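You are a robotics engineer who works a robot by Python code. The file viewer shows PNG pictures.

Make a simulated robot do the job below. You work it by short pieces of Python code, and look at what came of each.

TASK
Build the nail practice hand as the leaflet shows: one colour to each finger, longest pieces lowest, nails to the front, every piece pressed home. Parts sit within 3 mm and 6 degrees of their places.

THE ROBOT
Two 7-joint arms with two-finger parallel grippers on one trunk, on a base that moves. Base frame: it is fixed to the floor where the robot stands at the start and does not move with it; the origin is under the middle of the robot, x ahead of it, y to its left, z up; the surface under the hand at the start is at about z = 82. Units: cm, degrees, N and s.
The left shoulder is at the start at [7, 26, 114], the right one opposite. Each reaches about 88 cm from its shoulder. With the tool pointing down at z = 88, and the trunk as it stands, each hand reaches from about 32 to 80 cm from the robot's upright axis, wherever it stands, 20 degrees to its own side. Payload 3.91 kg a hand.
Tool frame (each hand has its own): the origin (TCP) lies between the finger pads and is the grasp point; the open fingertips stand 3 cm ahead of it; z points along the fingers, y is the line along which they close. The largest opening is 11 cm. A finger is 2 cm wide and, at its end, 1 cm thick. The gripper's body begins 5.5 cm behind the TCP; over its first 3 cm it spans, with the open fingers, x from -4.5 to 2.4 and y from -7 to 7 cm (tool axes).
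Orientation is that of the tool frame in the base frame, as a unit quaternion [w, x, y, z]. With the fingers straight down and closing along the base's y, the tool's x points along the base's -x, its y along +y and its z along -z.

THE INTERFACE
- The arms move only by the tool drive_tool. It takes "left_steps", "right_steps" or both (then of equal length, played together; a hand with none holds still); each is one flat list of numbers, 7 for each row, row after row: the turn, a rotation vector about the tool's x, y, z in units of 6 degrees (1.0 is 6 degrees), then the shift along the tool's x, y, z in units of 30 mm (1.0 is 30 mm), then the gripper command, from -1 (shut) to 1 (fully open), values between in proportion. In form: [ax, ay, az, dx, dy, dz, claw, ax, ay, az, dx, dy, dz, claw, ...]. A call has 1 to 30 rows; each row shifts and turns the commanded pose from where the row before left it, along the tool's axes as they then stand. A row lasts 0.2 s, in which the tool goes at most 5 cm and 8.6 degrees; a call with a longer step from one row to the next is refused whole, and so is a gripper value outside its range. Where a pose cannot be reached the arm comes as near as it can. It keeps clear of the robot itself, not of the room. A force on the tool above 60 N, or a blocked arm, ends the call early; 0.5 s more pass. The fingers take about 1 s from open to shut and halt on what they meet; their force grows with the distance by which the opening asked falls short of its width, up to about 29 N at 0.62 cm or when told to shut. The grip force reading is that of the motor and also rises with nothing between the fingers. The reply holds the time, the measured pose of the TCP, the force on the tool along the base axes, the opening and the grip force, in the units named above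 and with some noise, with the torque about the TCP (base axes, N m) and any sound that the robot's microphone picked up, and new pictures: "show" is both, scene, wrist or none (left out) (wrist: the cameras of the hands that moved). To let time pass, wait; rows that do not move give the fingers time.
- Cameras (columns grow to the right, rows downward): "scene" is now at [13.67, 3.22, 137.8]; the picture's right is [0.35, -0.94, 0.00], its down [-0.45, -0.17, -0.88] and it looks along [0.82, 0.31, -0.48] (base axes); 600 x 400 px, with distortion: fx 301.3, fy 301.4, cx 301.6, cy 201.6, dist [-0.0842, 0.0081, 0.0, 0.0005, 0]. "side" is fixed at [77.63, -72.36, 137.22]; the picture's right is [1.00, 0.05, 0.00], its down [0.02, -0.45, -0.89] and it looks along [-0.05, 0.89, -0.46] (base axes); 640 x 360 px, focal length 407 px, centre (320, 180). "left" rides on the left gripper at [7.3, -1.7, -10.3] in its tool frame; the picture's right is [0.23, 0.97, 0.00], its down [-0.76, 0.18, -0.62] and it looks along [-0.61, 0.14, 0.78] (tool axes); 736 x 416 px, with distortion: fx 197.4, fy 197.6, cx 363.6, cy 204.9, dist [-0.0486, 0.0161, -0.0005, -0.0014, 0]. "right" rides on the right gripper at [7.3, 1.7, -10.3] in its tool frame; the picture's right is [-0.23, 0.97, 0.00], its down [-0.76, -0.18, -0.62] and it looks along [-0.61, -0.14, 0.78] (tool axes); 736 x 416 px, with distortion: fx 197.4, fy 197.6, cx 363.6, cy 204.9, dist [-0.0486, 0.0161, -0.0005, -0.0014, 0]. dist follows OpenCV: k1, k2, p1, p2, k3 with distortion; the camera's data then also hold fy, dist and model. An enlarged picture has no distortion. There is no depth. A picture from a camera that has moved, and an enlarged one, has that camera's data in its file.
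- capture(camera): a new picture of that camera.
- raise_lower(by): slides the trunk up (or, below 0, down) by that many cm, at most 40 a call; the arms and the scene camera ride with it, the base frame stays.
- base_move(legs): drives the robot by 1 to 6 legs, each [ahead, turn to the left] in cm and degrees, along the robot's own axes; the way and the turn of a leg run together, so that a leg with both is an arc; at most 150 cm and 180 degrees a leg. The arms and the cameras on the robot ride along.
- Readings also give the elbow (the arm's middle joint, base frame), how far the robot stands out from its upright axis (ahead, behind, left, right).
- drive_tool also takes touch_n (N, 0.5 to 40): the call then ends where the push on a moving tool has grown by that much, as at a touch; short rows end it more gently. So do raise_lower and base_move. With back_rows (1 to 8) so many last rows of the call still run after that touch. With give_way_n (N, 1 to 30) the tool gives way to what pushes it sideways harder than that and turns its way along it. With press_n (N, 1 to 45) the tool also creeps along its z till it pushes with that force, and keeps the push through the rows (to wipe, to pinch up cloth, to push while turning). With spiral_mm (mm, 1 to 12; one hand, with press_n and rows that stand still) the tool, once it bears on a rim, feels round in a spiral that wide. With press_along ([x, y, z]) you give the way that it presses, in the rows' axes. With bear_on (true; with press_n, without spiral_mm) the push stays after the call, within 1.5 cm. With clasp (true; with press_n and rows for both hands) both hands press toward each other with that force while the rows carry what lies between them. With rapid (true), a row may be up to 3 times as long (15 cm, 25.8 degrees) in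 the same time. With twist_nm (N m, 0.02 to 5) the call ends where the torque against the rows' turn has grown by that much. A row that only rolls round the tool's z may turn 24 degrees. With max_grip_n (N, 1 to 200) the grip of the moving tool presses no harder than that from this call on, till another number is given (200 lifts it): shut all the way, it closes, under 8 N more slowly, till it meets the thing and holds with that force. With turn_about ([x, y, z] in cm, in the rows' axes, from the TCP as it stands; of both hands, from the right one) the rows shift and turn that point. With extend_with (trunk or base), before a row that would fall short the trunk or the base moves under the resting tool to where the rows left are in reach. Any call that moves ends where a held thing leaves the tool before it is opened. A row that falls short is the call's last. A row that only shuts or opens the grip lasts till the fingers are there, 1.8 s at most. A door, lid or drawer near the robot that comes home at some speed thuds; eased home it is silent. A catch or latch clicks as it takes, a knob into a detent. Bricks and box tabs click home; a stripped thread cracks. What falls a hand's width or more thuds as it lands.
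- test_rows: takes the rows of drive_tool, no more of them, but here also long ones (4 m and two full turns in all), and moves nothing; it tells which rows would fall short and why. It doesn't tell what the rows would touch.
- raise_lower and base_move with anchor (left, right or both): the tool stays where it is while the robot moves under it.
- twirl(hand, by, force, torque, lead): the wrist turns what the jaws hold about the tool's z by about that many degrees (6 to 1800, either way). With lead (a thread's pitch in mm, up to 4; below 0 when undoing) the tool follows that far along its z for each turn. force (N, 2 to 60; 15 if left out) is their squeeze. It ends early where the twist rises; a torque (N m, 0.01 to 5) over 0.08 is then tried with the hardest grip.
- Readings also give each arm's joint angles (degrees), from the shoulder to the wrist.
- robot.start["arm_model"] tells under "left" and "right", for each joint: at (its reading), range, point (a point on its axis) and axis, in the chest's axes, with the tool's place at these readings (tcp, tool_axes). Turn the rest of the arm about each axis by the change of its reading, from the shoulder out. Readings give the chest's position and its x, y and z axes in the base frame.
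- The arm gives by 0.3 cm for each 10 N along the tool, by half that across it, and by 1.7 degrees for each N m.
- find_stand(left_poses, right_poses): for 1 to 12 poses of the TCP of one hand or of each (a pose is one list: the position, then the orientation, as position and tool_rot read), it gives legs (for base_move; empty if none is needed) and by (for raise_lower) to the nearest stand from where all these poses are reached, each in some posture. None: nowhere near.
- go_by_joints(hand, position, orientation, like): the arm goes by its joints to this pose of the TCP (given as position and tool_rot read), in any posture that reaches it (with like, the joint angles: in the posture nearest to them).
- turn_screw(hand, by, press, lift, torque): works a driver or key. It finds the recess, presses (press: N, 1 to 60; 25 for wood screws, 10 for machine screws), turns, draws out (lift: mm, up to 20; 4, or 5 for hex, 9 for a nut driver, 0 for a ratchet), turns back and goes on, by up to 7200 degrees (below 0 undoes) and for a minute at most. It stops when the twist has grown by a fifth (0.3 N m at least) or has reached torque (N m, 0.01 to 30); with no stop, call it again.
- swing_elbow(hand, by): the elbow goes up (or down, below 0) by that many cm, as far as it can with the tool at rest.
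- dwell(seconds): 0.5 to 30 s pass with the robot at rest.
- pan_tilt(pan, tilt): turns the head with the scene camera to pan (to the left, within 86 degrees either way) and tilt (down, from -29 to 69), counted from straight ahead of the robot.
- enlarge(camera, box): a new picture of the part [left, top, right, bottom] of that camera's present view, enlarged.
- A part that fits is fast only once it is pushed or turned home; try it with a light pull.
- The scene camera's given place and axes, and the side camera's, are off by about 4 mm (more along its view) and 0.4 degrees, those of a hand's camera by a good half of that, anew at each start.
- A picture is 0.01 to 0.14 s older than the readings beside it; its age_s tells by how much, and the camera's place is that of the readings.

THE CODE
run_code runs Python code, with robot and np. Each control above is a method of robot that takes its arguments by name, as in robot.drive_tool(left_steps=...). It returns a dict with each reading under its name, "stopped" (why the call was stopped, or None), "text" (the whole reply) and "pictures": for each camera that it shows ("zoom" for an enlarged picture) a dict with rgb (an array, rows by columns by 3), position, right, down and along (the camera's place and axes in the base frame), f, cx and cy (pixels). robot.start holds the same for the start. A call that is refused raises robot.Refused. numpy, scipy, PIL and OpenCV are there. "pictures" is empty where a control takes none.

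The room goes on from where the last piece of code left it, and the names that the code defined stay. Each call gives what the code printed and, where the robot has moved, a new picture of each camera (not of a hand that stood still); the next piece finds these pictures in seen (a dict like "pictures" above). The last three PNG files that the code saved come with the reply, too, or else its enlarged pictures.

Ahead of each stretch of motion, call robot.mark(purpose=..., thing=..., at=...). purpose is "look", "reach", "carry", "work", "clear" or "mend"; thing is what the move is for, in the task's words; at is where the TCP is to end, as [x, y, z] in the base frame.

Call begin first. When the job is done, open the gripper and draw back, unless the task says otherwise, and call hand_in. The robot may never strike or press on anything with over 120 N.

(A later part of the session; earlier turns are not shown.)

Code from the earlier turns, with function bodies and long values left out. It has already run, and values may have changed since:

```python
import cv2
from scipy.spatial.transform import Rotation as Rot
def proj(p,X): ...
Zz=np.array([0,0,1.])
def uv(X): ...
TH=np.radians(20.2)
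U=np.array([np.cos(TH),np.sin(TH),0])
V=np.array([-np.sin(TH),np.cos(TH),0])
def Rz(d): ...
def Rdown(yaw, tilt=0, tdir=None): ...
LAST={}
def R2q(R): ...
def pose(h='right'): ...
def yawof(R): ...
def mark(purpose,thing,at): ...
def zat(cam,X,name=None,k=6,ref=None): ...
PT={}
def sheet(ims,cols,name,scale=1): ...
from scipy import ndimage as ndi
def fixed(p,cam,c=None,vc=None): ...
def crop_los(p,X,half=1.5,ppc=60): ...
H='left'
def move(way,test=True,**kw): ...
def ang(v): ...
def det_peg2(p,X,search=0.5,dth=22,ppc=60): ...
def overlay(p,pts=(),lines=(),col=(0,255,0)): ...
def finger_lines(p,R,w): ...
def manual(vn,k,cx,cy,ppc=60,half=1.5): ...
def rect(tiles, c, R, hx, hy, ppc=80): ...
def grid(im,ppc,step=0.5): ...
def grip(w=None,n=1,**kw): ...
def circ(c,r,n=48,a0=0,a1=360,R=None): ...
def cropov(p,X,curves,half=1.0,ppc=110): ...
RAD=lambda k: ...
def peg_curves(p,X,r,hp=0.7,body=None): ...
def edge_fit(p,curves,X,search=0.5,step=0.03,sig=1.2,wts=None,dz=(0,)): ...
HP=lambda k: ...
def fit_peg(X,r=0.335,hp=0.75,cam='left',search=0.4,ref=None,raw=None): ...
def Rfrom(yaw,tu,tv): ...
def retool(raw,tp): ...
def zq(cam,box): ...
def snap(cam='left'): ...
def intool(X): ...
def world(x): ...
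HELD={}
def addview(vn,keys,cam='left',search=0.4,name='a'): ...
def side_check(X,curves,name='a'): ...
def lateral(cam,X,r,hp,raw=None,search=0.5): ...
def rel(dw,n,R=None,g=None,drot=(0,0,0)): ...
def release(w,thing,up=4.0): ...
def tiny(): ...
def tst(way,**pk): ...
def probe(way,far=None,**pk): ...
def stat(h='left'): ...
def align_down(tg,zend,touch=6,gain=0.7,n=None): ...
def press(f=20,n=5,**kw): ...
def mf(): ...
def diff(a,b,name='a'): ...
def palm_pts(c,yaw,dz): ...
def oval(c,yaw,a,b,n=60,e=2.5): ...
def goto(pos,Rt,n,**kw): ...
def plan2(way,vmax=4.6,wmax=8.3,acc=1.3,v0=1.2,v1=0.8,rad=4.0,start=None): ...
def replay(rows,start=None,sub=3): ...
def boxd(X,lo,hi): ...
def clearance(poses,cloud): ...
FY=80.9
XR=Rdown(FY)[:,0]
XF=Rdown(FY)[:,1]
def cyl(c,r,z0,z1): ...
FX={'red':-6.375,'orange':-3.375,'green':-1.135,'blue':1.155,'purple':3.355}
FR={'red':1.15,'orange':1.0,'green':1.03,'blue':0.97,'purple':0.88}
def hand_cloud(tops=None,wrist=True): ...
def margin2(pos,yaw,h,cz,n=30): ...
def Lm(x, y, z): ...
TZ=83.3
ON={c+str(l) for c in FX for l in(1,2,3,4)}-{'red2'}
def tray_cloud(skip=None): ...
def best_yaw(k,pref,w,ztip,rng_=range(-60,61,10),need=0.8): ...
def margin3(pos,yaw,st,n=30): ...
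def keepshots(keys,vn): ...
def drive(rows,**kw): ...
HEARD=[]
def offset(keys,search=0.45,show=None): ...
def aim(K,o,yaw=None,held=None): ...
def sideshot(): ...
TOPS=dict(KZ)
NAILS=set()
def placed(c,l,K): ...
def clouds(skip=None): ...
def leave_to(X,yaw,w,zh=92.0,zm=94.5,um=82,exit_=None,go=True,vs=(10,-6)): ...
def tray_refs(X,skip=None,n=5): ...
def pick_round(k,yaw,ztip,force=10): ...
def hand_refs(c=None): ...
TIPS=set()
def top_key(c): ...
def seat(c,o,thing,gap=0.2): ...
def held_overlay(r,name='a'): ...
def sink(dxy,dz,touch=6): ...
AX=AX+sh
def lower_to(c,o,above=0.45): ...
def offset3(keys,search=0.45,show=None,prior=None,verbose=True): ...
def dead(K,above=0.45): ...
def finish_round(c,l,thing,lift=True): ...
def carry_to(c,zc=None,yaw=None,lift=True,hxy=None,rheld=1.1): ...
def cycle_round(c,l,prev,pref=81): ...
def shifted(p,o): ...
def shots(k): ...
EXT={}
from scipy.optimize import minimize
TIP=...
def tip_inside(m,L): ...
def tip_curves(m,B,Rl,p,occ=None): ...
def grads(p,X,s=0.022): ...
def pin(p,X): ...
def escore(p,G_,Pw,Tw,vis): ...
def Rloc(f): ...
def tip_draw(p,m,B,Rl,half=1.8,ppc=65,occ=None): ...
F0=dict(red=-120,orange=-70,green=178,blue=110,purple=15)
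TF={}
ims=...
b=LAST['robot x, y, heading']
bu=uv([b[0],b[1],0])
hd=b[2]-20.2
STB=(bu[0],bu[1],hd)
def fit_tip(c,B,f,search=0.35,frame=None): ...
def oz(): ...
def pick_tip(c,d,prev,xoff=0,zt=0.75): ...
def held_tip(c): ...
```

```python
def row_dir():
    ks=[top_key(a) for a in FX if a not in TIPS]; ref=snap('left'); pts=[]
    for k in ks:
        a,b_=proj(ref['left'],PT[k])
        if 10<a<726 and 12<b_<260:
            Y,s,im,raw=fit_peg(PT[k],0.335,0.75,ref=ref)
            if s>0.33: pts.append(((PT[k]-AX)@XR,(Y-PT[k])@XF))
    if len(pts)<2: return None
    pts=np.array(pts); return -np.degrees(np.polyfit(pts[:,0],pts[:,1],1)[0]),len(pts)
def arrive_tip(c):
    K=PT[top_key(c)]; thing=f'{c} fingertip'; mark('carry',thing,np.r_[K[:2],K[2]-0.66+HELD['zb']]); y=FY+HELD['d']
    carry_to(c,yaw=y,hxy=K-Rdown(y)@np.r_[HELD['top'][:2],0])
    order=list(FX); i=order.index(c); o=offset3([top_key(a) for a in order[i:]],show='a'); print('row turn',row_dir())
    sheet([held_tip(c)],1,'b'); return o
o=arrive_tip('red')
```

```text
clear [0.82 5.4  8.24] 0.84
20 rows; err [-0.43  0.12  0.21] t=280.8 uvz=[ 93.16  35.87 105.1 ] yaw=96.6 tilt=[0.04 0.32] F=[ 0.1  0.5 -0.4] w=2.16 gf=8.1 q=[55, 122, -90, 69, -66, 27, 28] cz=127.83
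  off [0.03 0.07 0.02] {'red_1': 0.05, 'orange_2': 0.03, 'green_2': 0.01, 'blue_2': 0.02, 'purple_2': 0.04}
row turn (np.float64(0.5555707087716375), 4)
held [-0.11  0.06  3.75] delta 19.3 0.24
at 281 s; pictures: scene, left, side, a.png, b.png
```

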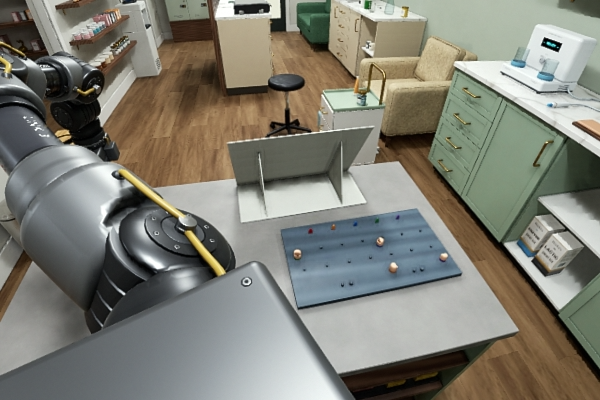

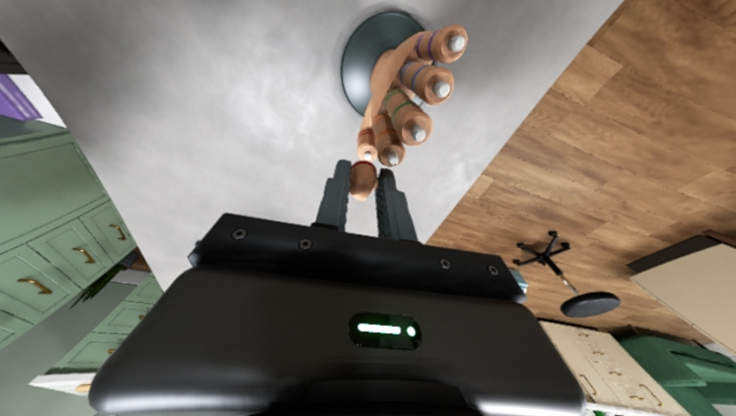

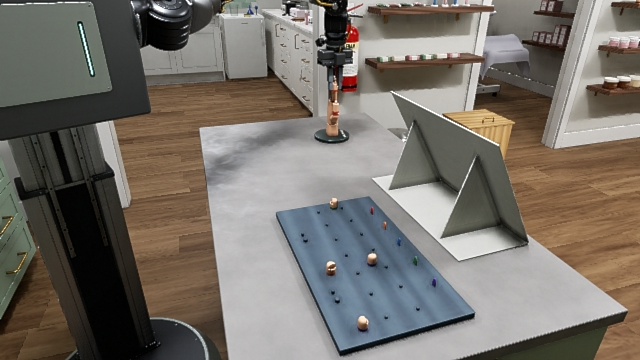

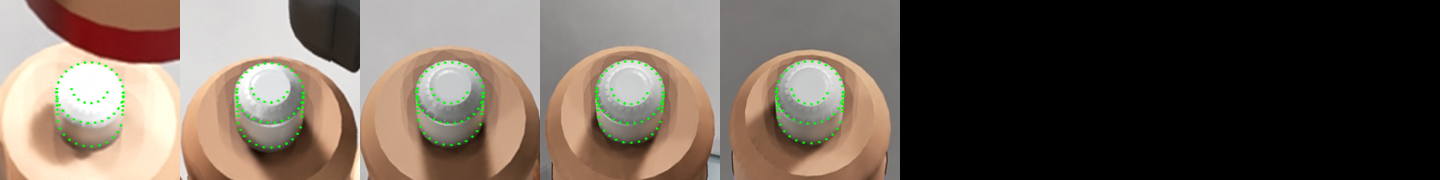

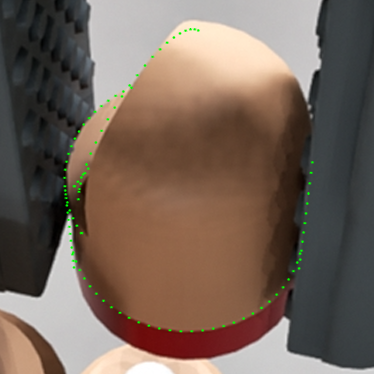

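```python
HELD['d']=15.4
def refine_target(c,o):
    k=top_key(c); Y,s,im,raw=fit_peg(PT[k]+o,0.335,0.75,search=0.2)
    if s>0.3: print('target residual',uv(Y-PT[k]-o)[:2]); PT[k]=PT[k]+0.8*(Y-PT[k]-o)
TIPP={}
def seat_tip(c,o):
    refine_target(c,o); K=PT[top_key(c)].copy(); lower_to(c,o); order=list(FX); i=order.index(c)
    o2=offset3([top_key(a) for a in order[i+1:]],prior=dead(K))
    ok=seat(c,o2,f'{c} fingertip')
    if ok: tip_done(c,K)
    return ok
def tip_done(c,K): TIPP[c]=K-Zz*0.66; TIPS.add(c); TOPS[c]=K[2]-0.66+TIP[c]['zt']
_hc=hand_cloud
def hand_cloud(tops=None,wrist=True):
    C=[_hc(tops,wrist)]+[cyl(TIPP[c],FR[c]*f,TIPP[c][2],TIPP[c][2]+TIP[c]['zt']-d) for c in TIPS for f,d in((1,0.7),(0.7,0.2))]
    C+=[np.array([TIPP[c]+XF*(TIP[c]['f']+0.165)+XR*s+Zz*z for s in(-.5,0,.5) for z in np.linspace(1.6,3.4,5)]) for c in NAILS]
    return np.concatenate(C)
print(seat_tip('red',o)); sheet([zat('side',PT['red_1'],ref=snap('side'))['rgb'][80:280,220:420]],1,'a',2.5)
```

```text
target residual [0.03 0.02]
lowered [ 0.48 -0.06] 2.95
  off [-0.06  0.15 -0.04] {'orange_2': 0.04, 'green_2': 0.02, 'blue_2': 0.01, 'purple_2': 0.03}
to go [0.04 0.05] seat 100.9
t=282.9 uvz=[ 93.58  35.79 101.33] yaw=96.7 tilt=[0.31 0.53] F=[ 0.7 -0.8  3.2] w=2.15 gf=8.7 q=[59, 119, -97, 68, -62, 26, 29] cz=127.92
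t=283.6 uvz=[ 93.61  35.83 101.31] yaw=96.7 tilt=[0.2 0.3] F=[ 0.7 -2.5  4.7] w=2.17 gf=8.6 q=[59, 119, -97, 67, -62, 26, 29] cz=127.91
t=284.6 uvz=[ 93.64  35.62 101.41] yaw=96.7 tilt=[0.2 0.3] F=[-0.2 -1.2  6.9] w=2.17 gf=8.6 q=[59, 119, -97, 67, -62, 26, 29] cz=127.91
t=285.6 uvz=[ 93.53  35.69 101.14] yaw=96.7 tilt=[0.27 0.21] F=[-0.1 -1.7  8. ] w=2.18 gf=9.0 q=[60, 119, -98, 68, -62, 26, 29] cz=127.91
z vs seat 0.24 []
False
at 286 s; pictures: scene, left, side, a.png
```

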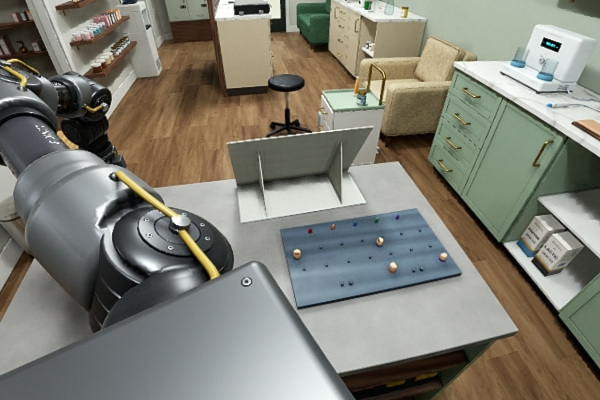

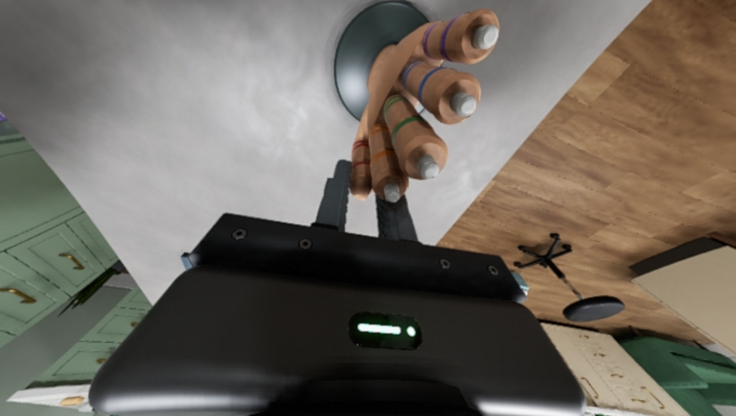

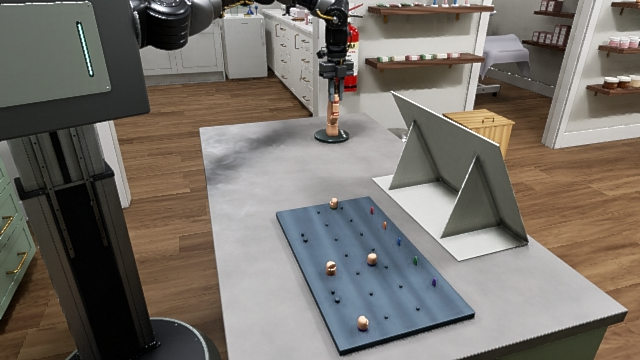

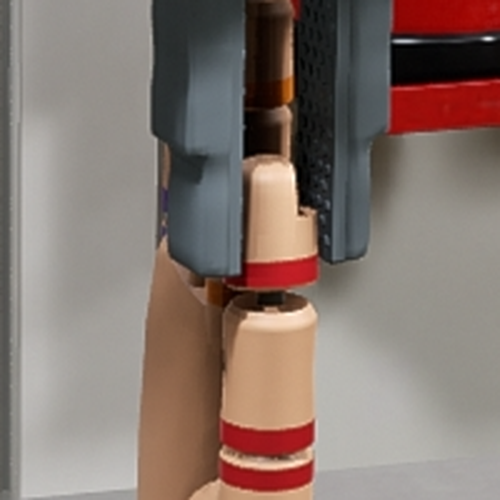

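```python
mark('mend','red fingertip',pose(H)[0]+Zz*0.4)
r=drive(rel(Zz*0.85,2)); stat(H)
o=offset3([top_key(a) for a in list(FX)[1:]]); K=PT['red_1']; print('target in tool',intool(K+o))
old=HELD['top'].copy(); im=held_tip('red'); 
z=fixed(zat('side',K,ref=snap('side')),'side'); p,R=pose(H)
hz=fixed(zat('left',world([0,0,4]),ref=snap('left')),'left')
sheet([im,cv2.resize(z['rgb'][80:280,220:420],None,fx=2,fy=2),hz['rgb'][:,150:600]],3,'a')
```

```text
t=286.5 uvz=[ 93.57  35.79 101.53] yaw=96.7 tilt=[0.15 0.55] F=[ 0.4  0.6 -0.6] w=2.15 gf=8.3 q=[59, 119, -97, 68, -62, 26, 29] cz=127.88
  off [-0.08 -0.04  0.  ] {'orange_2': 0.03, 'green_2': 0.01, 'blue_2': 0.01, 'purple_2': 0.03}
target in tool [-0.22 -0.    3.68]
held [-0.16  0.06  3.75] delta 9.4 0.15
at 287 s; pictures: scene, left, side, a.png
```

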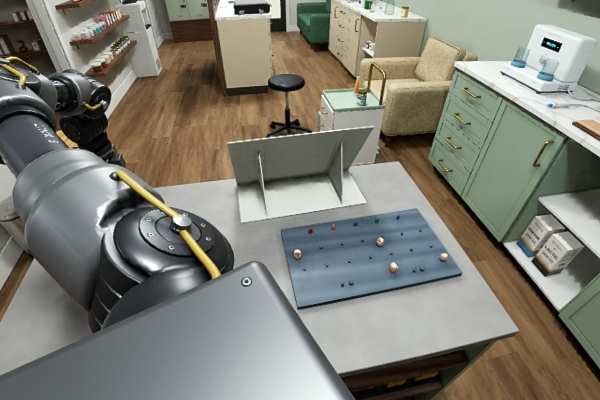

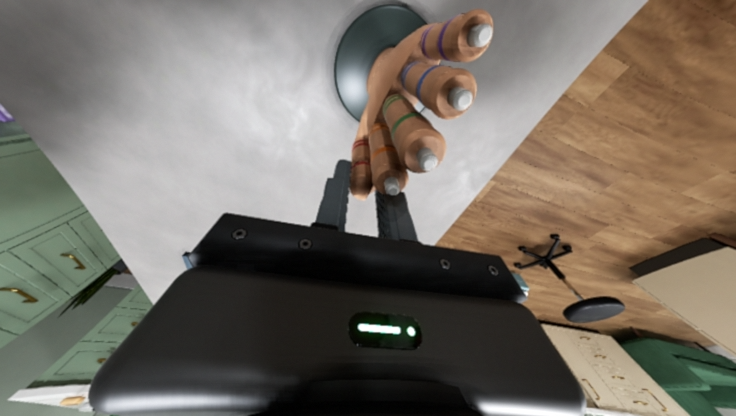

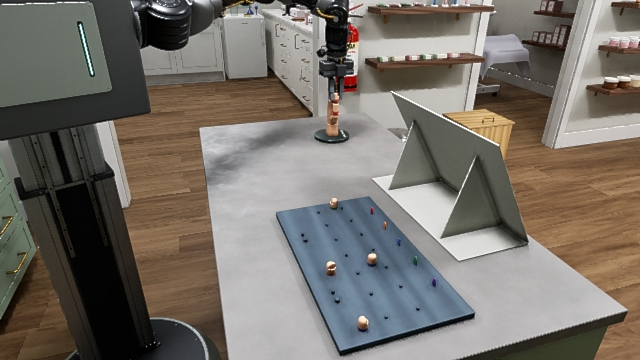

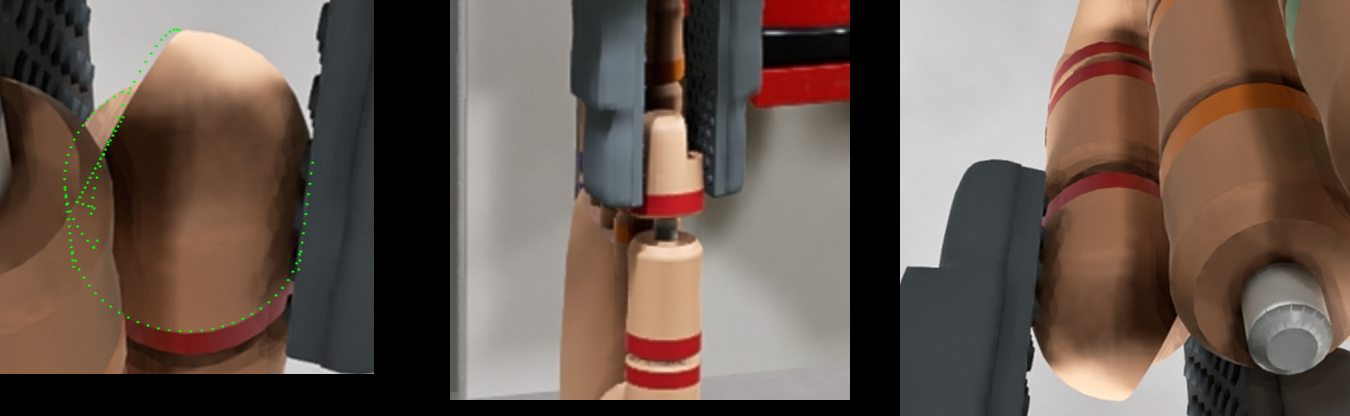

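```python
HELD['zb']=3.45; HELD['top']=np.array([-0.07,0.05,3.45]); HELD['d']=15.4
p,R=pose(H); t=intool(K+o); d=R@np.array([t[0]-HELD['top'][0],t[1]-HELD['top'][1],0]); d[2]=0; print(uv(d))
mark('work','red fingertip',p+d-Zz*0.9); n0=len(HEARD)
r=drive(rel(d,1)+rel(-Zz*0.7,3),touch_n=3); stat(H)
offset3([top_key(a) for a in list(FX)[1:]])
z=zat('side',K,ref=snap('side')); sheet([z['rgb'][80:280,220:420]],1,'a',2.5)
```

```text
[-0.03 -0.15  0.  ]
t=287.9 uvz=[ 93.69  35.63 101.21] yaw=96.6 tilt=[0.06 0.48] F=[0.2 0.9 0.1] w=2.15 gf=8.2 q=[59, 119, -97, 68, -62, 26, 30] cz=127.87 STOP=stopped in row 4 (left hand): the force on the tool changed by as much as was asked; the commanded pose now lies on the row's line, as far along as the tool got
  off [ 0.03 -0.28 -0.02] {'orange_2': 0.02, 'green_2': 0.02, 'blue_2': 0.02, 'purple_2': 0.03}
at 288 s; pictures: scene, side, a.png
```

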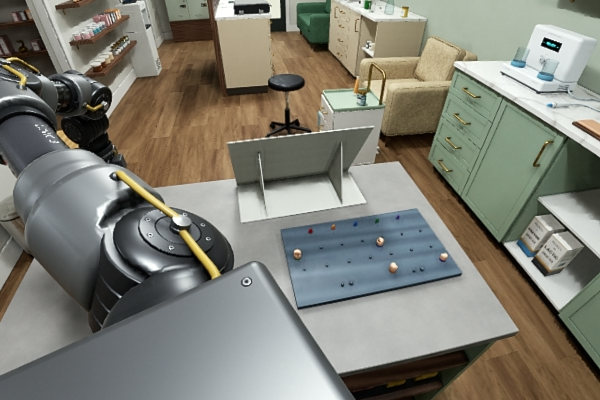

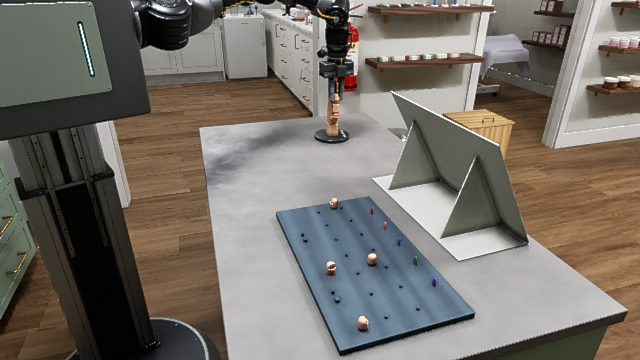

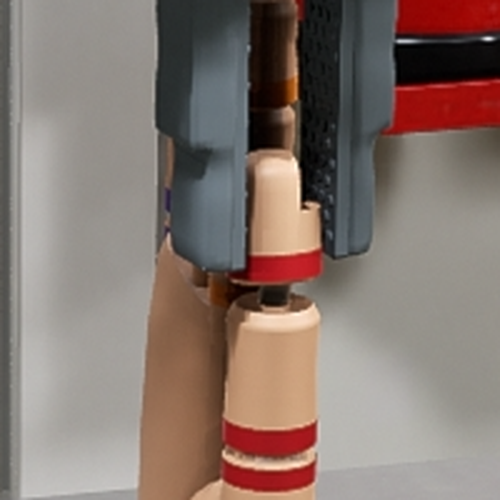

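```python
mark('mend','red fingertip',pose(H)[0]+Zz*0.9)
r=drive(rel(Zz*0.9,2)); stat(H)
o=offset3([top_key(a) for a in list(FX)[1:]]); print('target in tool',intool(K+o))
p,R=pose(H); hz=fixed(zat('left',world([0,0,4]),ref=snap('left')),'left'); sz=fixed(zat('side',K,ref=snap('side')),'side')
# side camera: shift so that the thumb's long piece fits, then fit the fingertip in both views
def long_curves(Kx,p_,r):
    d=p_['position']-Kx; az=np.degrees(np.arctan2(d[1],d[0])); t=np.array([-np.sin(np.radians(az)),np.cos(np.radians(az)),0]); b=Kx-Zz*(PT['red1'][2]-TZ)
    return [np.linspace(b+Zz*0.2+s*r*t,b+Zz*3.0+s*r*t,20) for s in(1,-1)]+[circ(b+Zz*0.68,r,30,az-70,az+70)]+peg_curves(p_,Kx,0.335,0.75)
Cs=long_curves(K+o,sz,1.1); Pw=np.concatenate(Cs); Tw=np.concatenate([np.gradient(c_,axis=0) for c_ in Cs]); G_=grads(sz,K); vis=np.ones(len(Pw),bool)
best=max(((escore(sz,G_,Pw+a*sz['right']+b_*sz['down'],Tw,vis),a,b_) for a in np.arange(-.4,.41,.025) for b_ in np.arange(-.4,.41,.025))); print('side shift',best)
sz2=shifted(sz,best[1]*sz['right']+best[2]*sz['down']); m=TIP['red']
def unp(x):
    Rl=R@Rot.from_rotvec([0,np.radians(x[3]*40),0]).as_matrix()@R.T@Rot.from_rotvec(np.cross(Zz,-R[:,2])).as_matrix()@Rloc(yawof(R)-90-15.4+x[4]*50); return world(x[:3]),Rl
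x=np.array([-0.07,0.05,3.45,0,0])
for s in(0.05,0.02):
    Gs=[grads(q,K,s) for q in(hz,sz2)]; cost=lambda x:-sum(escore(q,g,*tip_curves(m,*unp(x),q)) for q,g in zip((hz,sz2),Gs))+ (x[4]*50/10)**2*0.05
    x=min((minimize(cost,x+np.array([0,0,dz,0,0]),method='Nelder-Mead',options=dict(initial_simplex=np.r_[[x],x+s*np.eye(5)]+np.array([0,0,dz,0,0]),maxfev=300)) for dz in(-.1,0,.1)),key=lambda r_:r_.fun).x
print('bottom in tool',x[:3],'tilt',x[3]*40,'yaw',x[4]*50,cost(x))
sheet([tip_draw(hz,m,*unp(x),2.0,110),tip_draw(sz2,m,*unp(x),2.0,110),cropov(sz2,K+o-Zz*1.5,Cs,2.0,110)],3,'a')
```

```text
t=288.7 uvz=[ 93.61  35.65 102.18] yaw=96.6 tilt=[0.06 0.48] F=[ 0.1  0.2 -0.5] w=2.15 gf=8.5 q=[58, 119, -95, 68, -63, 26, 29] cz=127.88
  off [-0.06  0.05 -0.01] {'orange_2': 0.04, 'green_2': 0.02, 'blue_2': 0.01, 'purple_2': 0.04}
target in tool [0.01 0.01 4.35]
side shift (0.4007408756189249, np.float64(0.0750000000000004), np.float64(3.3306690738754696e-16))
bottom in tool [-0.17  0.03  3.54] tilt -6.241532891738406 yaw 2.4475398207712655 -0.4327881168817874
at 289 s; pictures: scene, left, side, a.png
```

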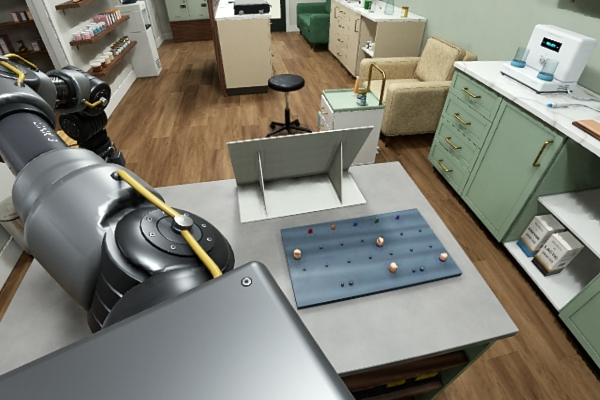

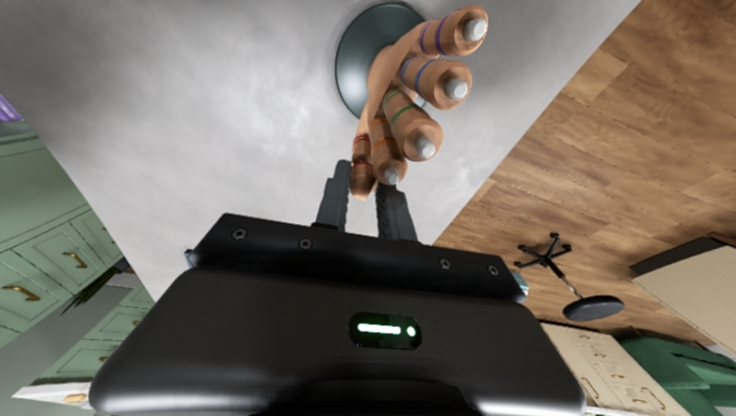

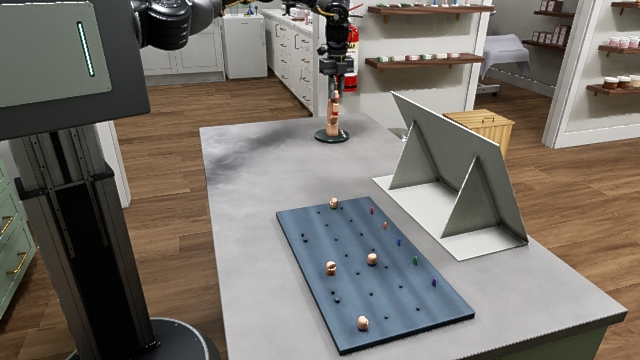

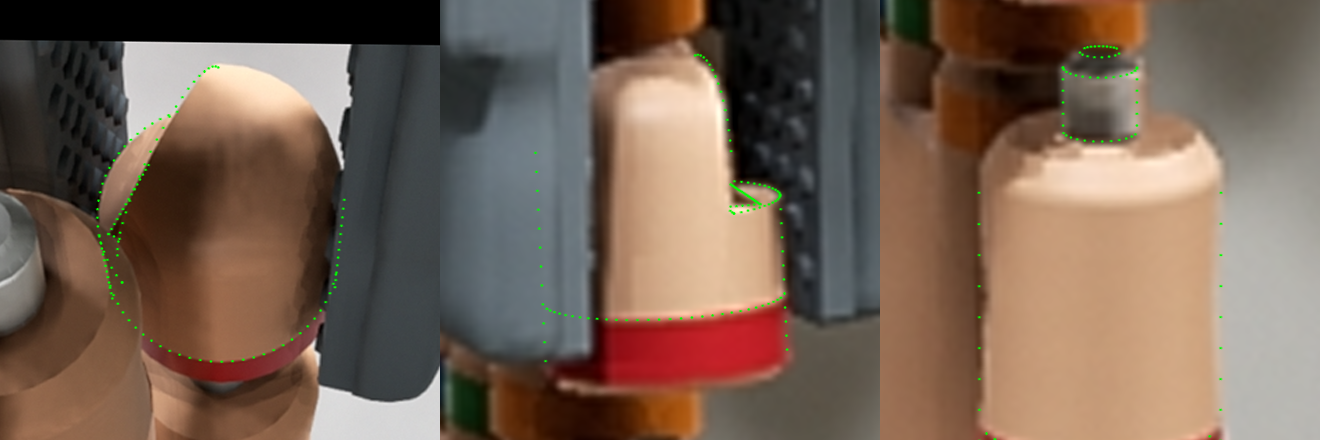

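```python
import inspect
print(pose(H))
print(HELD, TOPS, ON)
```

```text
(array([ 75.54,  65.78, 102.18]), array([[-0.45,  0.89, -0.  ],
       [ 0.89,  0.45,  0.01],
       [ 0.01,  0.  , -1.  ]]))
{'wthick': array([-1.32,  0.05, -0.68]), 'wthin': array([ 0.95,  0.04, -0.67]), 'p_purple': array([ 3.45,  0.05, -1.49]), 'p_blue': array([ 1.23,  0.07, -2.19]), 'top': array([-0.07,  0.05,  3.45]), 'len': np.float64(2.95331252359001), 'zb': 3.45, 'd': 15.4} {'red': np.float64(97.8441192534868), 'orange': np.float64(104.24819625151875), 'green': np.float64(105.3674297151036), 'blue': np.float64(104.47999087810821), 'purple': np.float64(102.50231027757499)} {'blue3', 'green3', 'blue4', 'orange4', 'red4', 'purple4', 'orange3', 'green4', 'purple3'}
at 289 s; pictures: none, as the robot has not moved
```

```python
K=PT['red_1']
ref=snap('left'); z1=zat('left',K+Zz*1.5,ref=ref); z2=zat('side',K+Zz*1.0,ref=snap('side')); z3=zat('scene',K+Zz*1.0,ref=snap('scene'))
sheet([ref['left'],z1,z2,z3],2,'a')
print(z1['rgb'].shape,z2['rgb'].shape)
```

```text
(416, 736, 3) (360, 640, 3)
at 289 s; pictures: a.png
```

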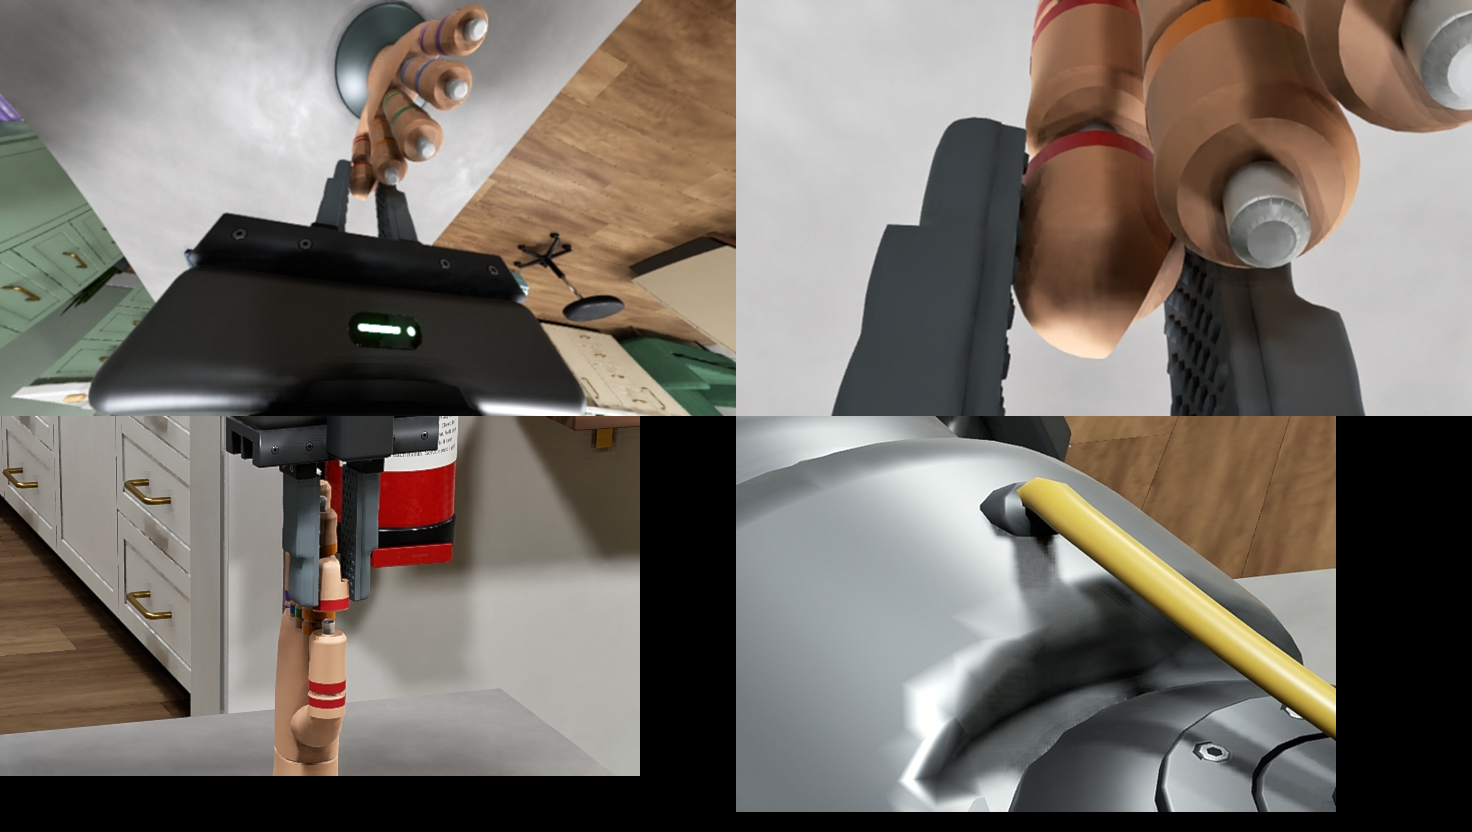

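```python
def fit_held(c,b0,ty0,d0,occ=None):
    """b0 bottom centre in tool frame; ty tilt about tool y; d yaw offset"""
    m=TIP[c]; p_,R=pose(H); p=fixed(zat('left',world(b0)+Zz*1.4,ref=snap('left')),'left')
    def unp(x):
        a=np.radians(d0+x[3]*50); Rt=Rot.from_rotvec([0,np.radians(ty0+x[2]*50),0]).as_matrix()
        fr=np.array([np.sin(a)*-1,np.cos(a),0]); up=np.array([0,0,-1.]); L=np.stack([fr,np.cross(up,fr),up],1)
        return world(np.array(b0)+np.r_[x[:2],0]),R@Rt@L
    x=np.zeros(4)
    for s in(0.05,0.02):
        G_=grads(p,world(b0),s); cost=lambda x:-escore(p,G_,*tip_curves(m,*unp(x),p,occ))
        x=minimize(cost,x,method='Nelder-Mead',options=dict(initial_simplex=np.r_[[x],x+s*np.eye(4)*[1,1,1,0.3]],maxfev=200)).x
    B,Rl=unp(x); return intool(B),ty0+x[2]*50,d0+x[3]*50,-cost(x),tip_draw(p,m,B,Rl,1.9,110),Rl
b,ty,d,s,im,Rl=fit_held('red',(-0.17,0.03,3.54),-6.2,15.4); print(b,ty,d,s,'front',np.degrees(np.arctan2(Rl[:,0]@V,Rl[:,0]@U)))
p,R=pose(H); peg=world([0.01,0.01,4.35]); R1=R@Rot.from_rotvec([0,np.radians(6.0),0]).as_matrix()
b0=np.array([-0.17,0.03,3.54]); p1=peg+Zz*0.55-R1@b0
print(uv(p1-p),clearance([(p,R,2.15),(p1,R1,2.15),(p1-Zz*1.25,R1,2.15)],np.array([x for x in hand_cloud(TOPS) if (x-AX)@XR>-5])))
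sheet([im],1,'a')
```

```text
[-0.18  0.02  3.54] -7.096545854795683 14.36795155155193 0.2908831515976179 front -7.662249410692202
[ 0.   -0.19 -0.26] [[0.89 3.23 5.58]
 [0.76 3.44 5.87]
 [0.78 2.26 4.64]]
at 289 s; pictures: a.png
```

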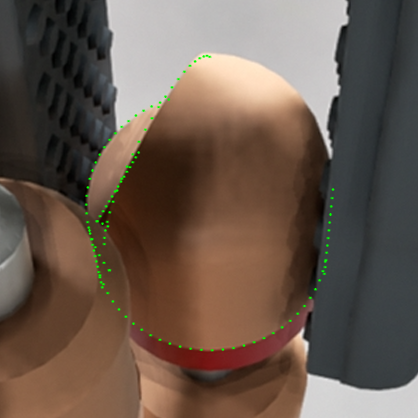

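```python
p,R=pose(H); peg=world([0.01,0.01,4.35]); R1=R@Rot.from_rotvec([0,np.radians(6.5),0]).as_matrix()
b0=np.array([-0.175,0.025,3.54]); p1=peg+Zz*0.55-R1@b0
mark('mend','red fingertip',p1); goto(p1,R1,2)
b,ty,d,s,im,Rl=fit_held('red',b0,-6.5,15); print(b,ty,d,s,'up',uv(Rl[:,2]))
o=offset3([top_key(a) for a in list(FX)[1:]],show='b')
print('bottom - peg',uv(world(b)-PT['red_1']-o))
z2=zat('side',K+Zz*1.0,ref=snap('side')); z1=zat('left',K+Zz*1.5,ref=snap('left'))
sheet([im,z1,crop_los(fixed(z2,'side'),K+Zz*1.0,2.2,95)[0]],3,'a')
```

```text
err [-0.   -0.09 -0.2 ] t=289.5 uvz=[ 93.61  35.35 101.72] yaw=96.8 tilt=[-0.44  6.65] F=[ 0.5  0.2 -0.1] w=2.15 gf=8.1 q=[55, 118, -93, 71, -65, 20, 32] cz=127.88
[-0.28  0.05  3.54] -12.825403699852103 13.298231441156446 0.32549905121664435 up [-0.02  0.11  0.99]
  off [-0.08 -0.01 -0.11] {'orange_2': 0.04, 'green_2': 0.01, 'blue_2': 0.01, 'purple_2': 0.04}
bottom - peg [ 0.06 -0.15  0.44]
at 290 s; pictures: scene, left, side, b.png
```

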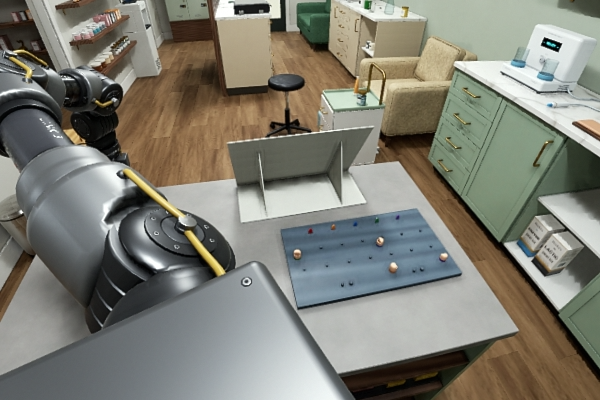

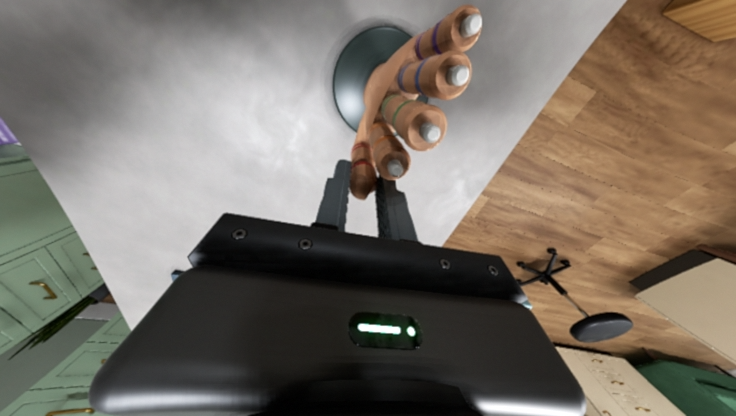

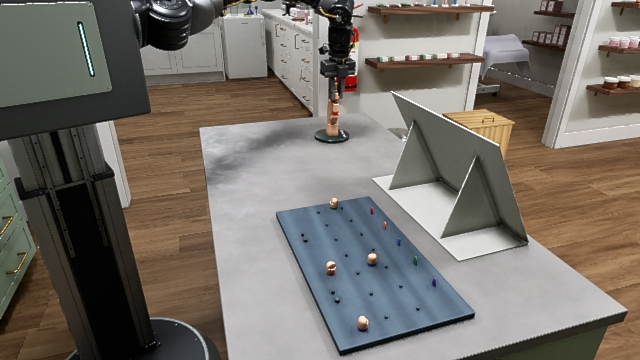

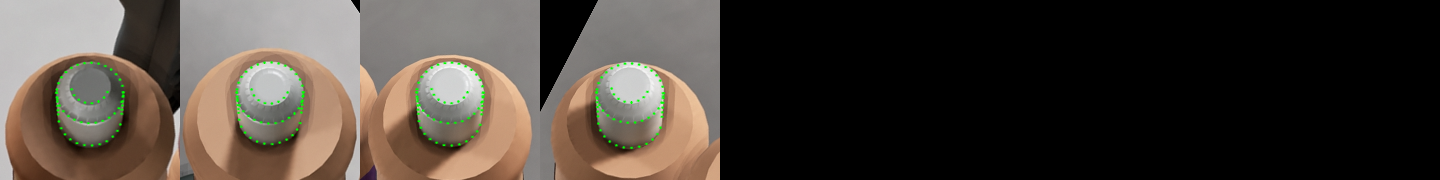

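View a.png

```text
The path a.png is not an absolute path, it should start with `/`. Maybe you meant /a.png?
```

```python
sheet([im,z1,crop_los(fixed(z2,'side'),K+Zz*1.0,2.2,95)[0]],3,'c')
```

```text
at 290 s; pictures: none, as the robot has not moved
```

```python
sheet([im,z1,crop_los(fixed(z2,'side'),K+Zz*1.0,2.2,95)[0]],2,'c')
```

```text
at 290 s; pictures: c.png
```

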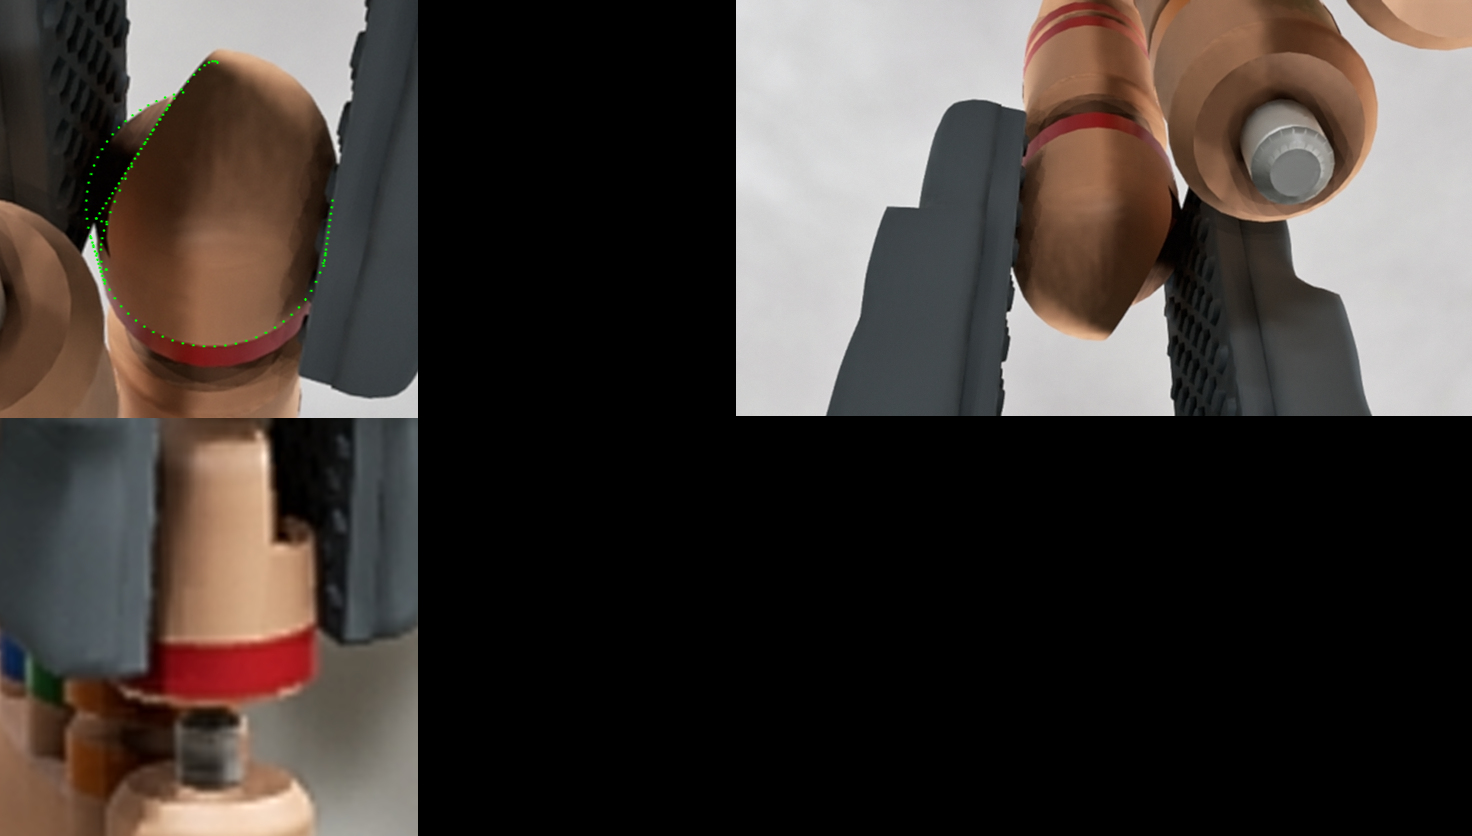

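```python
p,R=pose(H); dv=world(b0)-PT['red_1']-o; print(uv(dv))
dxy=-dv*np.array([1,1,0])-V*0.025; zs=p[2]-dv[2]-0.66
mark('work','red fingertip',np.r_[(p+dxy)[:2],zs]); n0=len(HEARD)
r=sink(dxy,p[2]-zs-0.15,touch=4); print('above seat',pose(H)[0][2]-zs,HEARD[n0:])
o2=offset3([top_key(a) for a in list(FX)[1:]])
z2=zat('side',K+Zz*1.0,ref=snap('side')); z1=zat('left',K+Zz*1.5,ref=snap('left'))
sheet([z1,crop_los(fixed(z2,'side'),K+Zz*1.0,2.2,95)[0]],2,'c')
```

```text
[ 0.02 -0.05  0.45]
t=290.9 uvz=[ 93.58  35.41 101.37] yaw=96.7 tilt=[-0.36  6.56] F=[-0.9  0.7  0.4] w=2.15 gf=7.8 q=[56, 118, -95, 71, -64, 20, 33] cz=127.87 STOP=stopped in row 3 (left hand): the force on the tool changed by as much as was asked; the commanded pose now lies on the row's line, as far along as the tool got
above seat 0.7635075721279918 []
  off [-0.04 -0.05  0.07] {'orange_2': 0.0, 'green_2': 0.01, 'blue_2': 0.0}
at 291 s; pictures: scene, left, side, c.png
```

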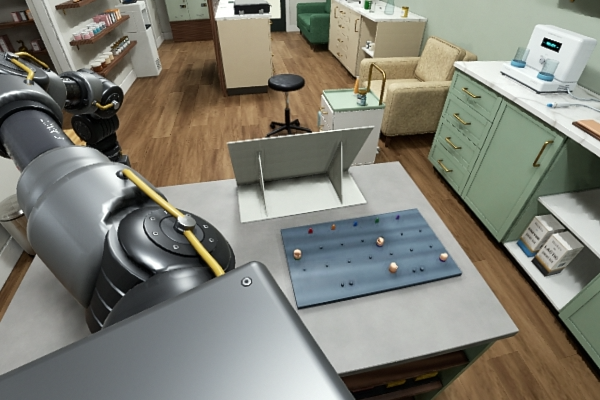

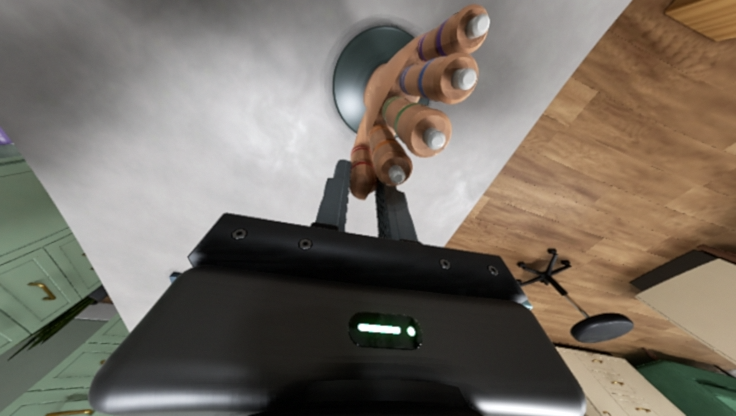

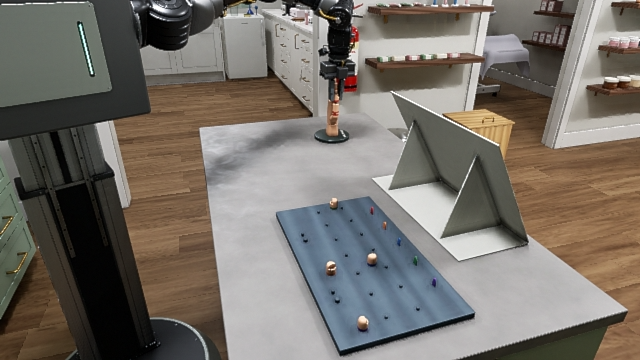

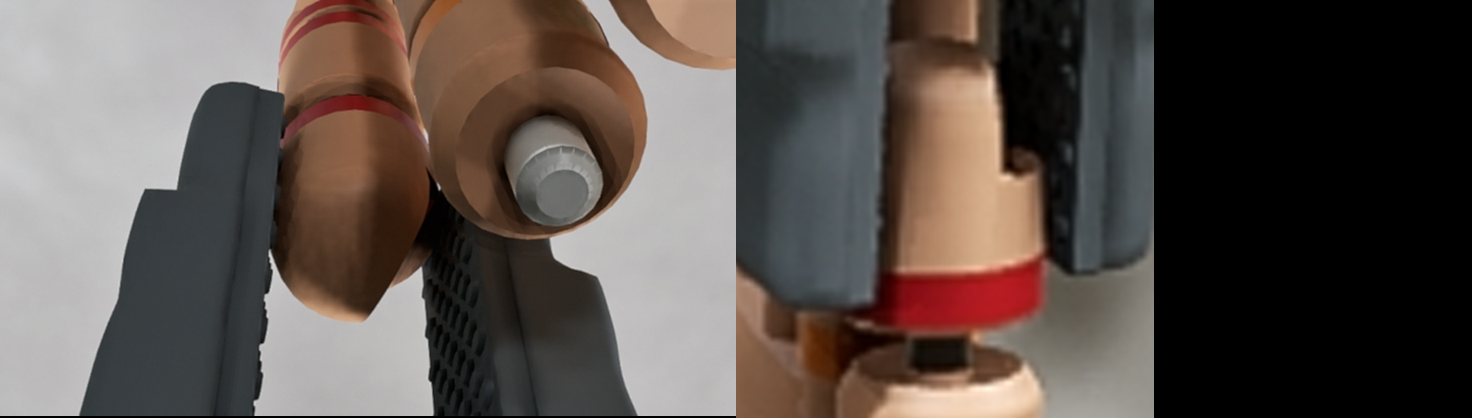

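```python
zs1=zat('side',K+Zz*1.0,ref=snap('side')); zl1=zat('left',K+Zz*0.3,ref=snap('left'))
pl=fixed(zl1,'left'); Kp=PT['red_1']+o2
cur=[circ(Kp-Zz*0.66,0.87,80,0,360),circ(Kp-Zz*0.95,1.1,80,0,360)]
a=crop_los(pl,Kp,1.5,230)[0]; b_=cropov(pl,Kp,cur,1.5,230)
c_=crop_los(fixed(zs1,'side'),K+Zz*0.2,1.5,230)[0]
sheet([a,b_,c_],2,'c'); print(intool(Kp))
```

```text
[-0.22  0.05  3.46]
at 291 s; pictures: c.png
```

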